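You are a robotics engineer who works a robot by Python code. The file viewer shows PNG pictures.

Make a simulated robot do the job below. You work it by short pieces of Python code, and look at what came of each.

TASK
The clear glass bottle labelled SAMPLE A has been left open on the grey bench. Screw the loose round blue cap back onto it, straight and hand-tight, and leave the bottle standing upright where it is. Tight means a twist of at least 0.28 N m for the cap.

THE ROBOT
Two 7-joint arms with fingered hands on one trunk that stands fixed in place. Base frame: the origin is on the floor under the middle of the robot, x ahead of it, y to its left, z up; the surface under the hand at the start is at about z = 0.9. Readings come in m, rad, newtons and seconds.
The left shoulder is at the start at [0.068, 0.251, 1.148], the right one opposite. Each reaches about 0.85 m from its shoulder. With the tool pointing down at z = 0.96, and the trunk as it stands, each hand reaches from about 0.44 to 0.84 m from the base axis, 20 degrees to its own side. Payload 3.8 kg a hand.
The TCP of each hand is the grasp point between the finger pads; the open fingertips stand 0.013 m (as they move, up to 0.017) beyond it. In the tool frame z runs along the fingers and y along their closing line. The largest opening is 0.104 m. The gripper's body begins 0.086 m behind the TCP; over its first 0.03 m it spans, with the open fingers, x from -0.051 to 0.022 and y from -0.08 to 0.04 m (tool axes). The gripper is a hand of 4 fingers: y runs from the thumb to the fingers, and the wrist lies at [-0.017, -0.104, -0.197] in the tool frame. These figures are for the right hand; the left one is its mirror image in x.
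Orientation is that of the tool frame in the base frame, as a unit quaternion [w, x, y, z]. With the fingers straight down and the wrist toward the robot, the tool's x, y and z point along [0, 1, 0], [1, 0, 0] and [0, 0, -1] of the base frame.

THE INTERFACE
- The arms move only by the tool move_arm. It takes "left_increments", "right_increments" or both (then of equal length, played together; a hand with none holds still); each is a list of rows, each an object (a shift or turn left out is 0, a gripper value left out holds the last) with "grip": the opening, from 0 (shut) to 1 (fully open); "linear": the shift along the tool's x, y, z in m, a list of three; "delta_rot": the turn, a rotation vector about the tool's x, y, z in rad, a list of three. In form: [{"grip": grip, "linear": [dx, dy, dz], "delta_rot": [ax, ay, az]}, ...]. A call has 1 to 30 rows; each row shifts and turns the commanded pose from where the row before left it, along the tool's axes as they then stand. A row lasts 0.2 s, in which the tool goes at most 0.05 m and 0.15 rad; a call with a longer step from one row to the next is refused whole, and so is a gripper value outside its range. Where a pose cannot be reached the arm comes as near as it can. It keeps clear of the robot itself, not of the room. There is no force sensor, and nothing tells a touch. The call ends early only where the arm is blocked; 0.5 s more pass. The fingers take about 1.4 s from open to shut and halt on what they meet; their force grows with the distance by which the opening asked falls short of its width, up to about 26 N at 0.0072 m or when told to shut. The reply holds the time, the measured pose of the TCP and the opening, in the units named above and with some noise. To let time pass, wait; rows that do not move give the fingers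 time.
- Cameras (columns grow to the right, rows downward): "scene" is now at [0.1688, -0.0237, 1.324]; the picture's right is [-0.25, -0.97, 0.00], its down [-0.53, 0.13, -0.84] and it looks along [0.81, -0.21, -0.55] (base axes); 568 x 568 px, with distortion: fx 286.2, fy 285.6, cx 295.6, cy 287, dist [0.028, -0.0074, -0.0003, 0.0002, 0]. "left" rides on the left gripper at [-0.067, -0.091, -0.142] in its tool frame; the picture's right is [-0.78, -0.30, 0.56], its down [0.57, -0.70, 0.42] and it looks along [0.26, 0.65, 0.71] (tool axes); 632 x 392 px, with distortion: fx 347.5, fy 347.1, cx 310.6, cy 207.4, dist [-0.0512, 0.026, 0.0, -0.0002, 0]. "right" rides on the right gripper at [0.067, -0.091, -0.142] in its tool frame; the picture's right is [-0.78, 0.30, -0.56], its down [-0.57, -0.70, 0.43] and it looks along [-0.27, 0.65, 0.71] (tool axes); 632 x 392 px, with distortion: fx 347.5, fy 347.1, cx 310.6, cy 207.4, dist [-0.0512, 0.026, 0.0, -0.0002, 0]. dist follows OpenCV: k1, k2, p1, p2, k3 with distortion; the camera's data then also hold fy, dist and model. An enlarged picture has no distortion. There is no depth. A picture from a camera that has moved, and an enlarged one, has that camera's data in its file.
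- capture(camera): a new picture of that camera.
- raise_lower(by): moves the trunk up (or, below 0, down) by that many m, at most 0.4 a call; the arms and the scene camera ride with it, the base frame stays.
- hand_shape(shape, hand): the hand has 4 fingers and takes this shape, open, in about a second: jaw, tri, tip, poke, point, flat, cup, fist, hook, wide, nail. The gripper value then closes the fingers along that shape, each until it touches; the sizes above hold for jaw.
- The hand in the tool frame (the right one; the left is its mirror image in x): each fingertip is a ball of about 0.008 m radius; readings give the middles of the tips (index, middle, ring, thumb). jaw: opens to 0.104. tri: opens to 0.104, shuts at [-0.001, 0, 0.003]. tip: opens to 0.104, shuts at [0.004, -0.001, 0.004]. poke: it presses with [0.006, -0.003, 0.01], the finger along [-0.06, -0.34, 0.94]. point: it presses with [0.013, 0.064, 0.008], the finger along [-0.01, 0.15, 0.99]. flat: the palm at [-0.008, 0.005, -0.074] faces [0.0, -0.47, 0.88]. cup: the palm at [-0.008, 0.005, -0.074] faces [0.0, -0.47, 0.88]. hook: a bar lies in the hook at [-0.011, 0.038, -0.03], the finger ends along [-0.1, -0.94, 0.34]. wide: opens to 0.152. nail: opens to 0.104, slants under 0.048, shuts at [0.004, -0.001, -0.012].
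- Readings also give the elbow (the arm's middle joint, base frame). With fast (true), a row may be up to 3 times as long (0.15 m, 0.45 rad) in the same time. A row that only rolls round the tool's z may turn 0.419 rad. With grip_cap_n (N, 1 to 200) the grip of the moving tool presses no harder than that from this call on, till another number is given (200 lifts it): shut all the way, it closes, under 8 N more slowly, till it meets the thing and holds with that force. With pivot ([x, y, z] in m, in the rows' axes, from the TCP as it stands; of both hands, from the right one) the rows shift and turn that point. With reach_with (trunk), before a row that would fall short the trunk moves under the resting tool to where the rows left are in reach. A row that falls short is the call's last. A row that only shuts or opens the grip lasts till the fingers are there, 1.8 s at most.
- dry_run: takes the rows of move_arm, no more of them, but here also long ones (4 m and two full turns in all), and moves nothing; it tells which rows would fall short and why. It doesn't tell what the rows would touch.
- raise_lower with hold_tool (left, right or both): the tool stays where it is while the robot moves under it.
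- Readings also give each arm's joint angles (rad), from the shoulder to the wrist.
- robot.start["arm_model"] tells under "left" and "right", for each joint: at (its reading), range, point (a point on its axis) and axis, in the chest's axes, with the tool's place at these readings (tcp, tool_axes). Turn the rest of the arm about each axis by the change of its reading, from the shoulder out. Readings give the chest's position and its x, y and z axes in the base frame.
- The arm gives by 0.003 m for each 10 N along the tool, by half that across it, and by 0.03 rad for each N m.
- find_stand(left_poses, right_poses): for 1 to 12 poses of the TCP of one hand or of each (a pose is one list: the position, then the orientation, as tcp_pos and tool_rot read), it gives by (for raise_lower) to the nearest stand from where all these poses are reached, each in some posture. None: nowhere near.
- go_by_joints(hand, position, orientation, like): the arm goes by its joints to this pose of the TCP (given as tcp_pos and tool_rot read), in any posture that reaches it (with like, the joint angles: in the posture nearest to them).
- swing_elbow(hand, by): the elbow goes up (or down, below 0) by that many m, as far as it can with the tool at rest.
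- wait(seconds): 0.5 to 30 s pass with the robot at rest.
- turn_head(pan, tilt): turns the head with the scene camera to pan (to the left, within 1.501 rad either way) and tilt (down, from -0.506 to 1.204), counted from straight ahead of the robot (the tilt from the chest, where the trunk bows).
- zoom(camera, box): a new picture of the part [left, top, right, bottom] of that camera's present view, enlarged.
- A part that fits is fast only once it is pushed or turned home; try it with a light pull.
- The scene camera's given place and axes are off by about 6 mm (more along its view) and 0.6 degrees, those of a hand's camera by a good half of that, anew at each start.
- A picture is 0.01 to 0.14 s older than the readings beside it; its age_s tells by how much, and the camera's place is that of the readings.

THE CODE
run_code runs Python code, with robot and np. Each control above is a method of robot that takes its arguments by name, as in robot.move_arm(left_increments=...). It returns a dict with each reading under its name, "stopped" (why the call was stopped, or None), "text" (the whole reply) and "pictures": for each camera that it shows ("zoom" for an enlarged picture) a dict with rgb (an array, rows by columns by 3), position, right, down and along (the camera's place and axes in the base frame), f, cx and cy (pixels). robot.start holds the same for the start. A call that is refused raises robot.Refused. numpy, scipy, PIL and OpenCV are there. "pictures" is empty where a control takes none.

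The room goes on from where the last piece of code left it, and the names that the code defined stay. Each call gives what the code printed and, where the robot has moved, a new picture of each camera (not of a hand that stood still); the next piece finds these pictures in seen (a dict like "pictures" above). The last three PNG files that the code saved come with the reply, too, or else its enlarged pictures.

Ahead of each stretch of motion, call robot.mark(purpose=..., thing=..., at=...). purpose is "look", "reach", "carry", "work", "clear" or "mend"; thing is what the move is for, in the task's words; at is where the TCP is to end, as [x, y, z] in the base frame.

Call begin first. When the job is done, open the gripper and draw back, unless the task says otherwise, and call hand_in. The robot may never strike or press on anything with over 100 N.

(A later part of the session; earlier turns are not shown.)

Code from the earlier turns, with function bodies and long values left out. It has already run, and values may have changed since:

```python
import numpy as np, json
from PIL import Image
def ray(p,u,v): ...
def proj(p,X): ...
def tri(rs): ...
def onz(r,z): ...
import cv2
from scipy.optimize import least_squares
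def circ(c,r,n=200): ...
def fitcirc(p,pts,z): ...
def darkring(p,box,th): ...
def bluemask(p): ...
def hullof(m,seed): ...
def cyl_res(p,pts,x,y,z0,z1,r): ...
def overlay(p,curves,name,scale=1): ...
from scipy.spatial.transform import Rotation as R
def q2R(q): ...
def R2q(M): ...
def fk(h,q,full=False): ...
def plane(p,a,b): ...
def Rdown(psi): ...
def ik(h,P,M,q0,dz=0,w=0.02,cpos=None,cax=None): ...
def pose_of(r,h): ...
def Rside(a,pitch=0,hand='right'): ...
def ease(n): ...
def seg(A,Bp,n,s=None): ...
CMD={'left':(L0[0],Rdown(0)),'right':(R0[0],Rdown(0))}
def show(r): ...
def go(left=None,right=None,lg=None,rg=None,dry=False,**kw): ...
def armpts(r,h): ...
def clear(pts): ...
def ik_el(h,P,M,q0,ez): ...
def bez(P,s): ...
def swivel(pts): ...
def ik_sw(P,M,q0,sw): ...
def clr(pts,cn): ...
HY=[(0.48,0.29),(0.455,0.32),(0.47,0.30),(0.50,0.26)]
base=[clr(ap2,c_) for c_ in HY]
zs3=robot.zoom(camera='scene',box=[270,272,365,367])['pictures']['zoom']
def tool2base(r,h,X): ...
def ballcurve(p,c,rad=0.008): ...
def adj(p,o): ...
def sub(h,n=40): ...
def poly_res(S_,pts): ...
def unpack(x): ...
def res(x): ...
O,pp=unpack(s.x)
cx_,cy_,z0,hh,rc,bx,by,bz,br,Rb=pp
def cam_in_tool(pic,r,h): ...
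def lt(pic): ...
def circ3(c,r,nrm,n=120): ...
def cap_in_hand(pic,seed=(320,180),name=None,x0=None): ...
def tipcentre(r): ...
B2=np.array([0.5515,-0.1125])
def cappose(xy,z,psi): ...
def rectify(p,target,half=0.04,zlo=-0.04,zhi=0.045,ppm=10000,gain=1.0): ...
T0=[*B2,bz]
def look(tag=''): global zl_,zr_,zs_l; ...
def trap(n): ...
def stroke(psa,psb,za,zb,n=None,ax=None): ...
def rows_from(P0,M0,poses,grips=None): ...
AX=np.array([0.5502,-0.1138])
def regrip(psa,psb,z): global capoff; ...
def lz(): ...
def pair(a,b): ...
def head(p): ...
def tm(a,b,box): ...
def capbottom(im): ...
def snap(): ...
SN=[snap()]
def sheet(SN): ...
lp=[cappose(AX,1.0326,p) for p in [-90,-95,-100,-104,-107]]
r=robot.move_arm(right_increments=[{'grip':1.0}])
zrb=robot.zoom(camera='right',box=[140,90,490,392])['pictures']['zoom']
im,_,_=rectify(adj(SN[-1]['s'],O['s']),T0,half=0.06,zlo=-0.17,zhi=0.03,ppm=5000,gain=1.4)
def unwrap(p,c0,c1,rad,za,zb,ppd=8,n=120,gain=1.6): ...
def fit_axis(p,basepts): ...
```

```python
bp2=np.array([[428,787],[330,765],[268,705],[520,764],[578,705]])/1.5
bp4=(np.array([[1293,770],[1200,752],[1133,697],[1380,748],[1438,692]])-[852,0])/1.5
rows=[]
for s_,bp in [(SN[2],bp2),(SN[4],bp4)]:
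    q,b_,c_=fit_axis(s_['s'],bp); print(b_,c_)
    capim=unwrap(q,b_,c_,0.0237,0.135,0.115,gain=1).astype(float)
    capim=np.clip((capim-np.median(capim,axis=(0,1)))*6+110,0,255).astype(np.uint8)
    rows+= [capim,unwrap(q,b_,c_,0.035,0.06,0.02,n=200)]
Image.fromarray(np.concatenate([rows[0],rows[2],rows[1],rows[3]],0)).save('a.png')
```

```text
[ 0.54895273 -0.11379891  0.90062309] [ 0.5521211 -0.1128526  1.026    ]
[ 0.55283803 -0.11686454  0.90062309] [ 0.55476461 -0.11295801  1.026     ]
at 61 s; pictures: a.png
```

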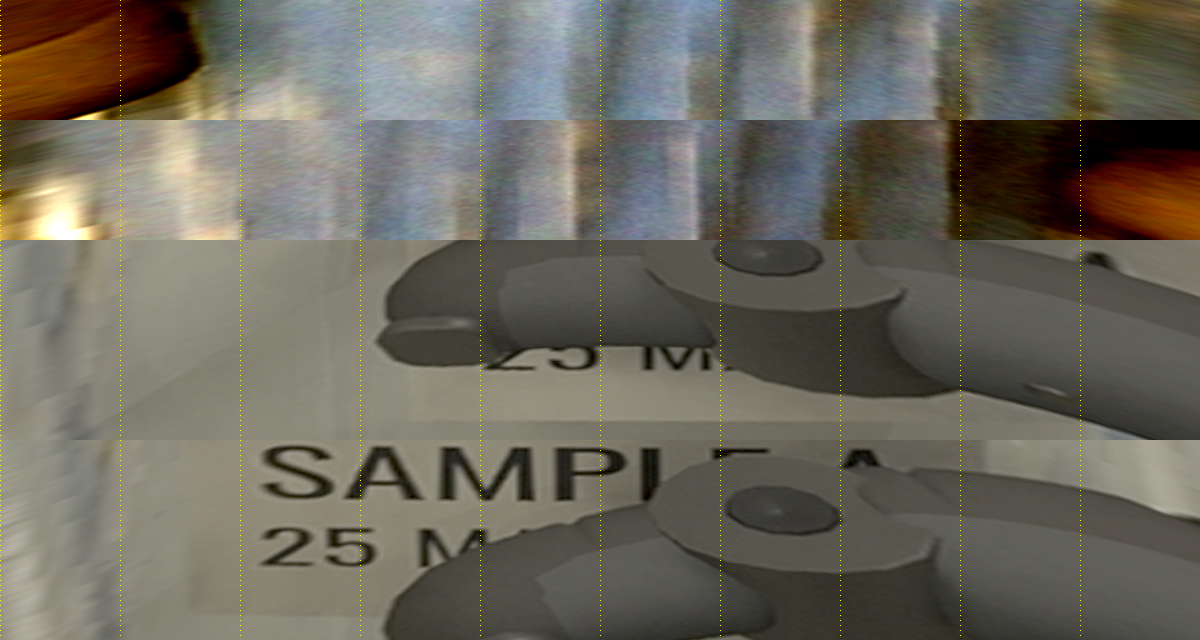

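```python
p_,m_=CMD['left']
dz=[0.001,0.0015,0.0015,0.0015,0.0008,-0.0007,-0.0018]; fr=[0.1,0.33,0.6,0.85,1,1,1]
lp=[(p_+[0.0007*f,0.001*f,d],R.from_rotvec([0,0,np.radians(29)*f]).as_matrix()@R.from_rotvec(np.array([0.036,0.011,0])*f).as_matrix()@m_) for d,f in zip(dz,fr)]
robot.mark(purpose='mend',thing='bottle SAMPLE A',at=lp[-1][0].tolist())
r=go(lp)
SN.append(snap())
zrb=robot.zoom(camera='right',box=[140,90,490,392])['pictures']['zoom']
im,_,_=rectify(adj(zrb,O['r']),T0,half=0.06,zlo=-0.15,zhi=0.02,ppm=5000,gain=1.4); Image.fromarray(im).save('a.png')
im,_,_=rectify(adj(SN[-1]['s'],O['s']),T0,half=0.06,zlo=-0.175,zhi=0.03,ppm=5000,gain=1.4); Image.fromarray(im).save('b.png')
```

```text
stopped None t 62.6
left [ 0.5522 -0.1124  1.0327] err [1.3 0.4 1.9] rot err [-0.0048 -0.0007 -0.0009] w 0.0331 q [1.88, 0.061, -1.567, 1.157, 1.916, -1.063, -0.293]
   tips [[-0.0084, 0.0258, 0.0039], [0.0106, 0.0236, 0.0039], [0.0306, -0.0049, -0.0638], [-0.0007, -0.0289, 0.0029]] elbow [0.3838, 0.2438, 1.2042]
right [ 0.5506 -0.105   0.9615] err [-2.6  3.1  0.5] rot err [-0.001   0.004   0.0003] w 0.0963 q [0.483, 0.752, -0.557, 2.019, -2.25, 0.401, -1.714]
   tips [[0.0115, 0.0549, 0.0039], [-0.0104, 0.0597, 0.0036], [-0.035, 0.0601, 0.0004], [0.0001, -0.0594, 0.001]] elbow [0.1768, -0.4596, 0.9231]
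at 64 s; pictures: scene, left, a.png, b.png
```

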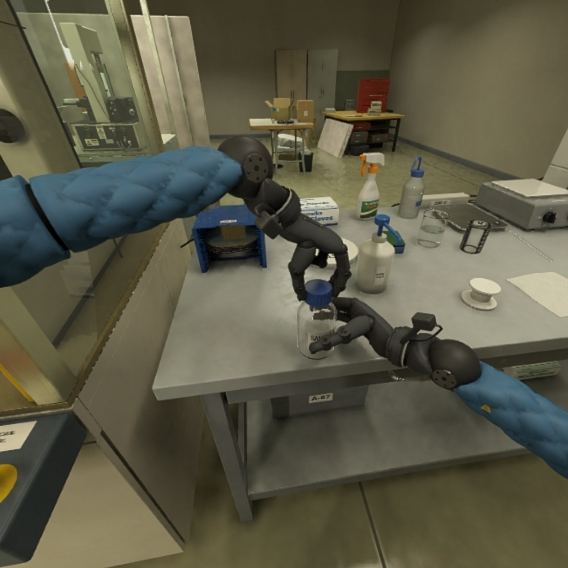

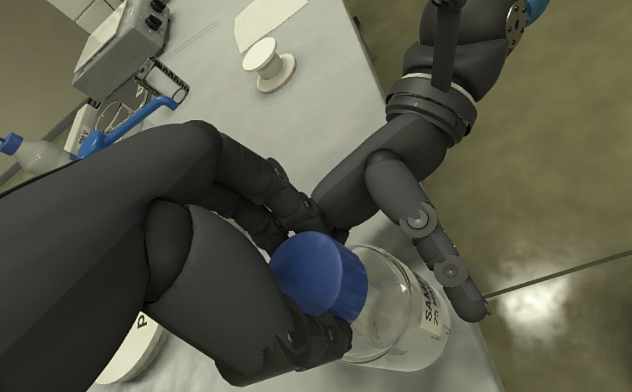

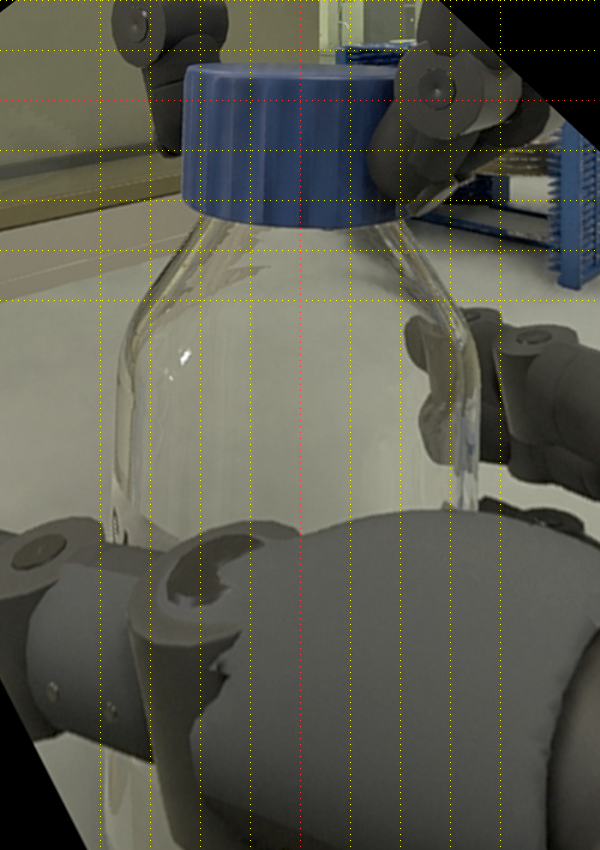

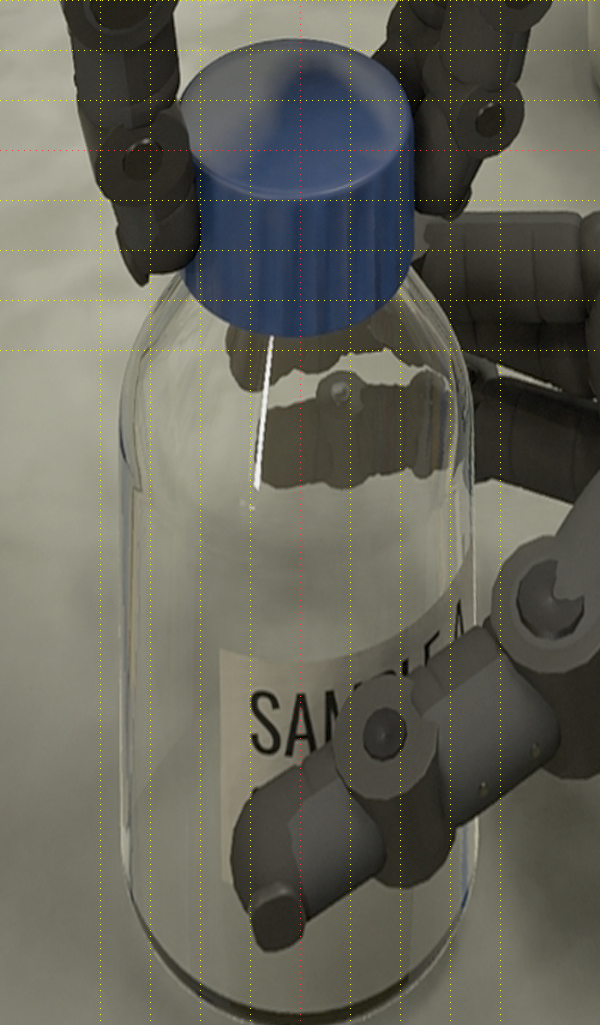

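```python
p_,m_=CMD['left']; n=8
lp=[(p_,m_)]+seg((p_,m_),(p_+[0,0,0.115],m_),n)
pr,mr=CMD['right']
rp=[(pr,mr)]+seg((pr,mr),(pr-0.12*mr[:,2],mr),n)
lg=[0.8]+list(np.linspace(0.85,1,n))
t=go(lp,rp,lg=lg,dry=True)
q=np.array(r['left_joint angles'])
for sw in [70,90,110]:
    q_,e,pts=ik_sw(lp[-1][0],m_,q,sw); print(sw,round(e,3),np.round([clr(pts,c_)-b for c_,b in zip(HY,base)],3))
if 'short' not in t:
    robot.mark(purpose='clear',thing='bottle SAMPLE A and blue cap',at=lp[-1][0].tolist())
    r=go(lp,rp,lg=lg)
    zf=robot.zoom(camera='scene',box=[270,272,365,367])['pictures']['zoom']
    zfr=robot.zoom(camera='right',box=[100,190,330,392])['pictures']['zoom']
    Image.fromarray(np.concatenate([zs3['rgb'],zf['rgb']],1)).save('a.png')
    im,_,_=rectify(adj(zfr,O['r']),T0,half=0.06,zlo=-0.14,zhi=0.02,ppm=5000,gain=1.4); Image.fromarray(im).save('b.png')
```

```text
every row is in reach
left fingertips at the last pose, as now bent (base frame): [[0.547, -0.139, 1.142], [0.566, -0.133, 1.141], [0.58, -0.102, 1.21], [0.544, -0.083, 1.144]]
right fingertips at the last pose, as now bent (base frame): [[0.585, -0.226, 0.993], [0.589, -0.231, 0.97], [0.588, -0.238, 0.947], [0.471, -0.211, 0.982]]
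70 0.0 [0.088 0.102 0.095 0.07 ]
90 0.0 [0.084 0.096 0.091 0.067]
110 0.0 [0.093 0.105 0.1   0.075]
stopped None t 69.2
left [ 0.5507 -0.1122  1.1461] err [-0.2  0.6  0.3] rot err [-0.0028 -0.0004 -0.0029] w 0.0945 q [2.056, -0.017, -1.477, 0.937, 2.042, -1.271, -0.354]
   tips [[-0.0124, 0.0589, 0.0029], [0.0114, 0.0602, 0.0038], [0.03, -0.0075, -0.0547], [0.0002, -0.0595, 0.0011]] elbow [0.3697, 0.2155, 1.2607]
right [ 0.5296 -0.2235  0.9816] err [-3.1  1.  -0.2] rot err [-0.0008  0.0061  0.0022] w 0.0963 q [0.368, 1.164, -0.464, 2.023, -1.199, 0.206, -2.499]
   tips [[0.0115, 0.0549, 0.0039], [-0.0104, 0.0597, 0.0036], [-0.035, 0.0601, 0.0004], [0.0001, -0.0594, 0.001]] elbow [0.1263, -0.5405, 1.0186]
at 70 s; pictures: scene, right, left, a.png, b.png
```

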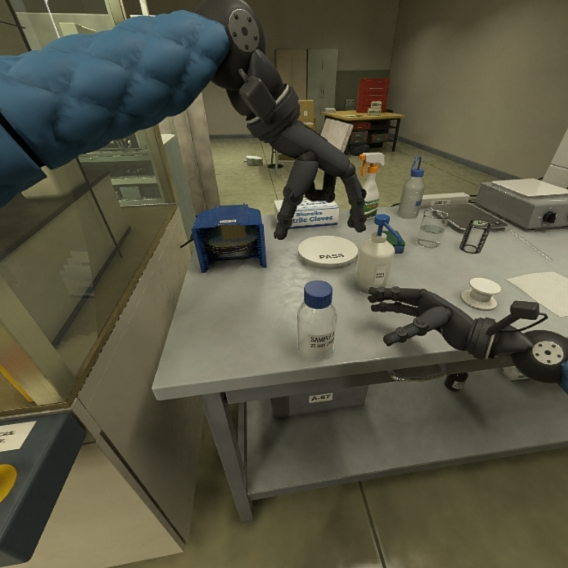

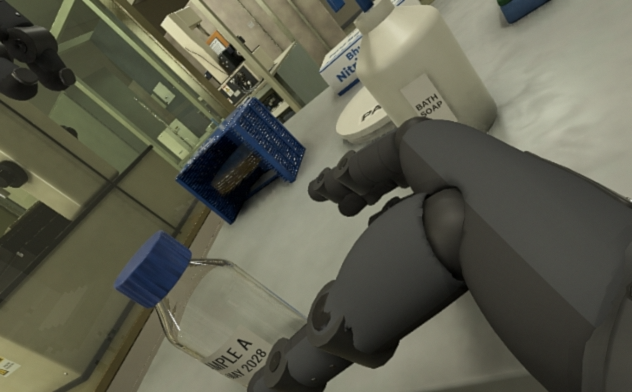

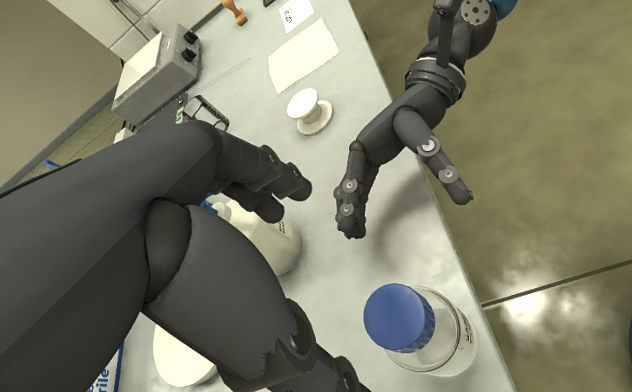

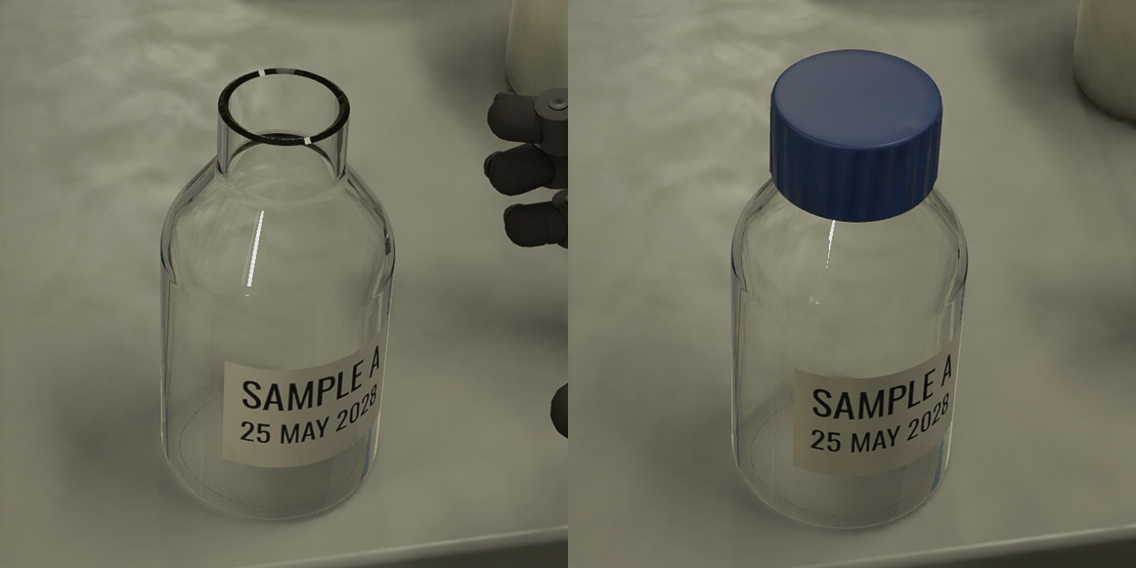

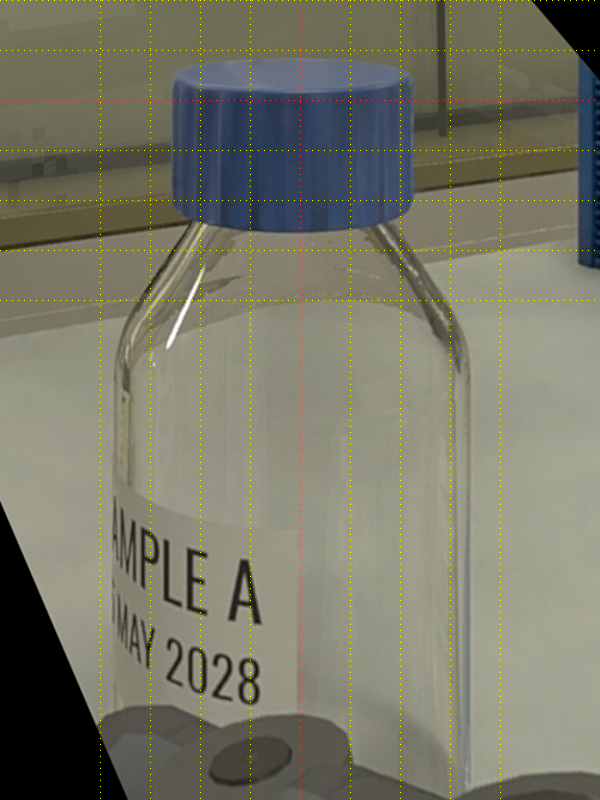

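Request:
hand_in()

```text
Handed in.
```

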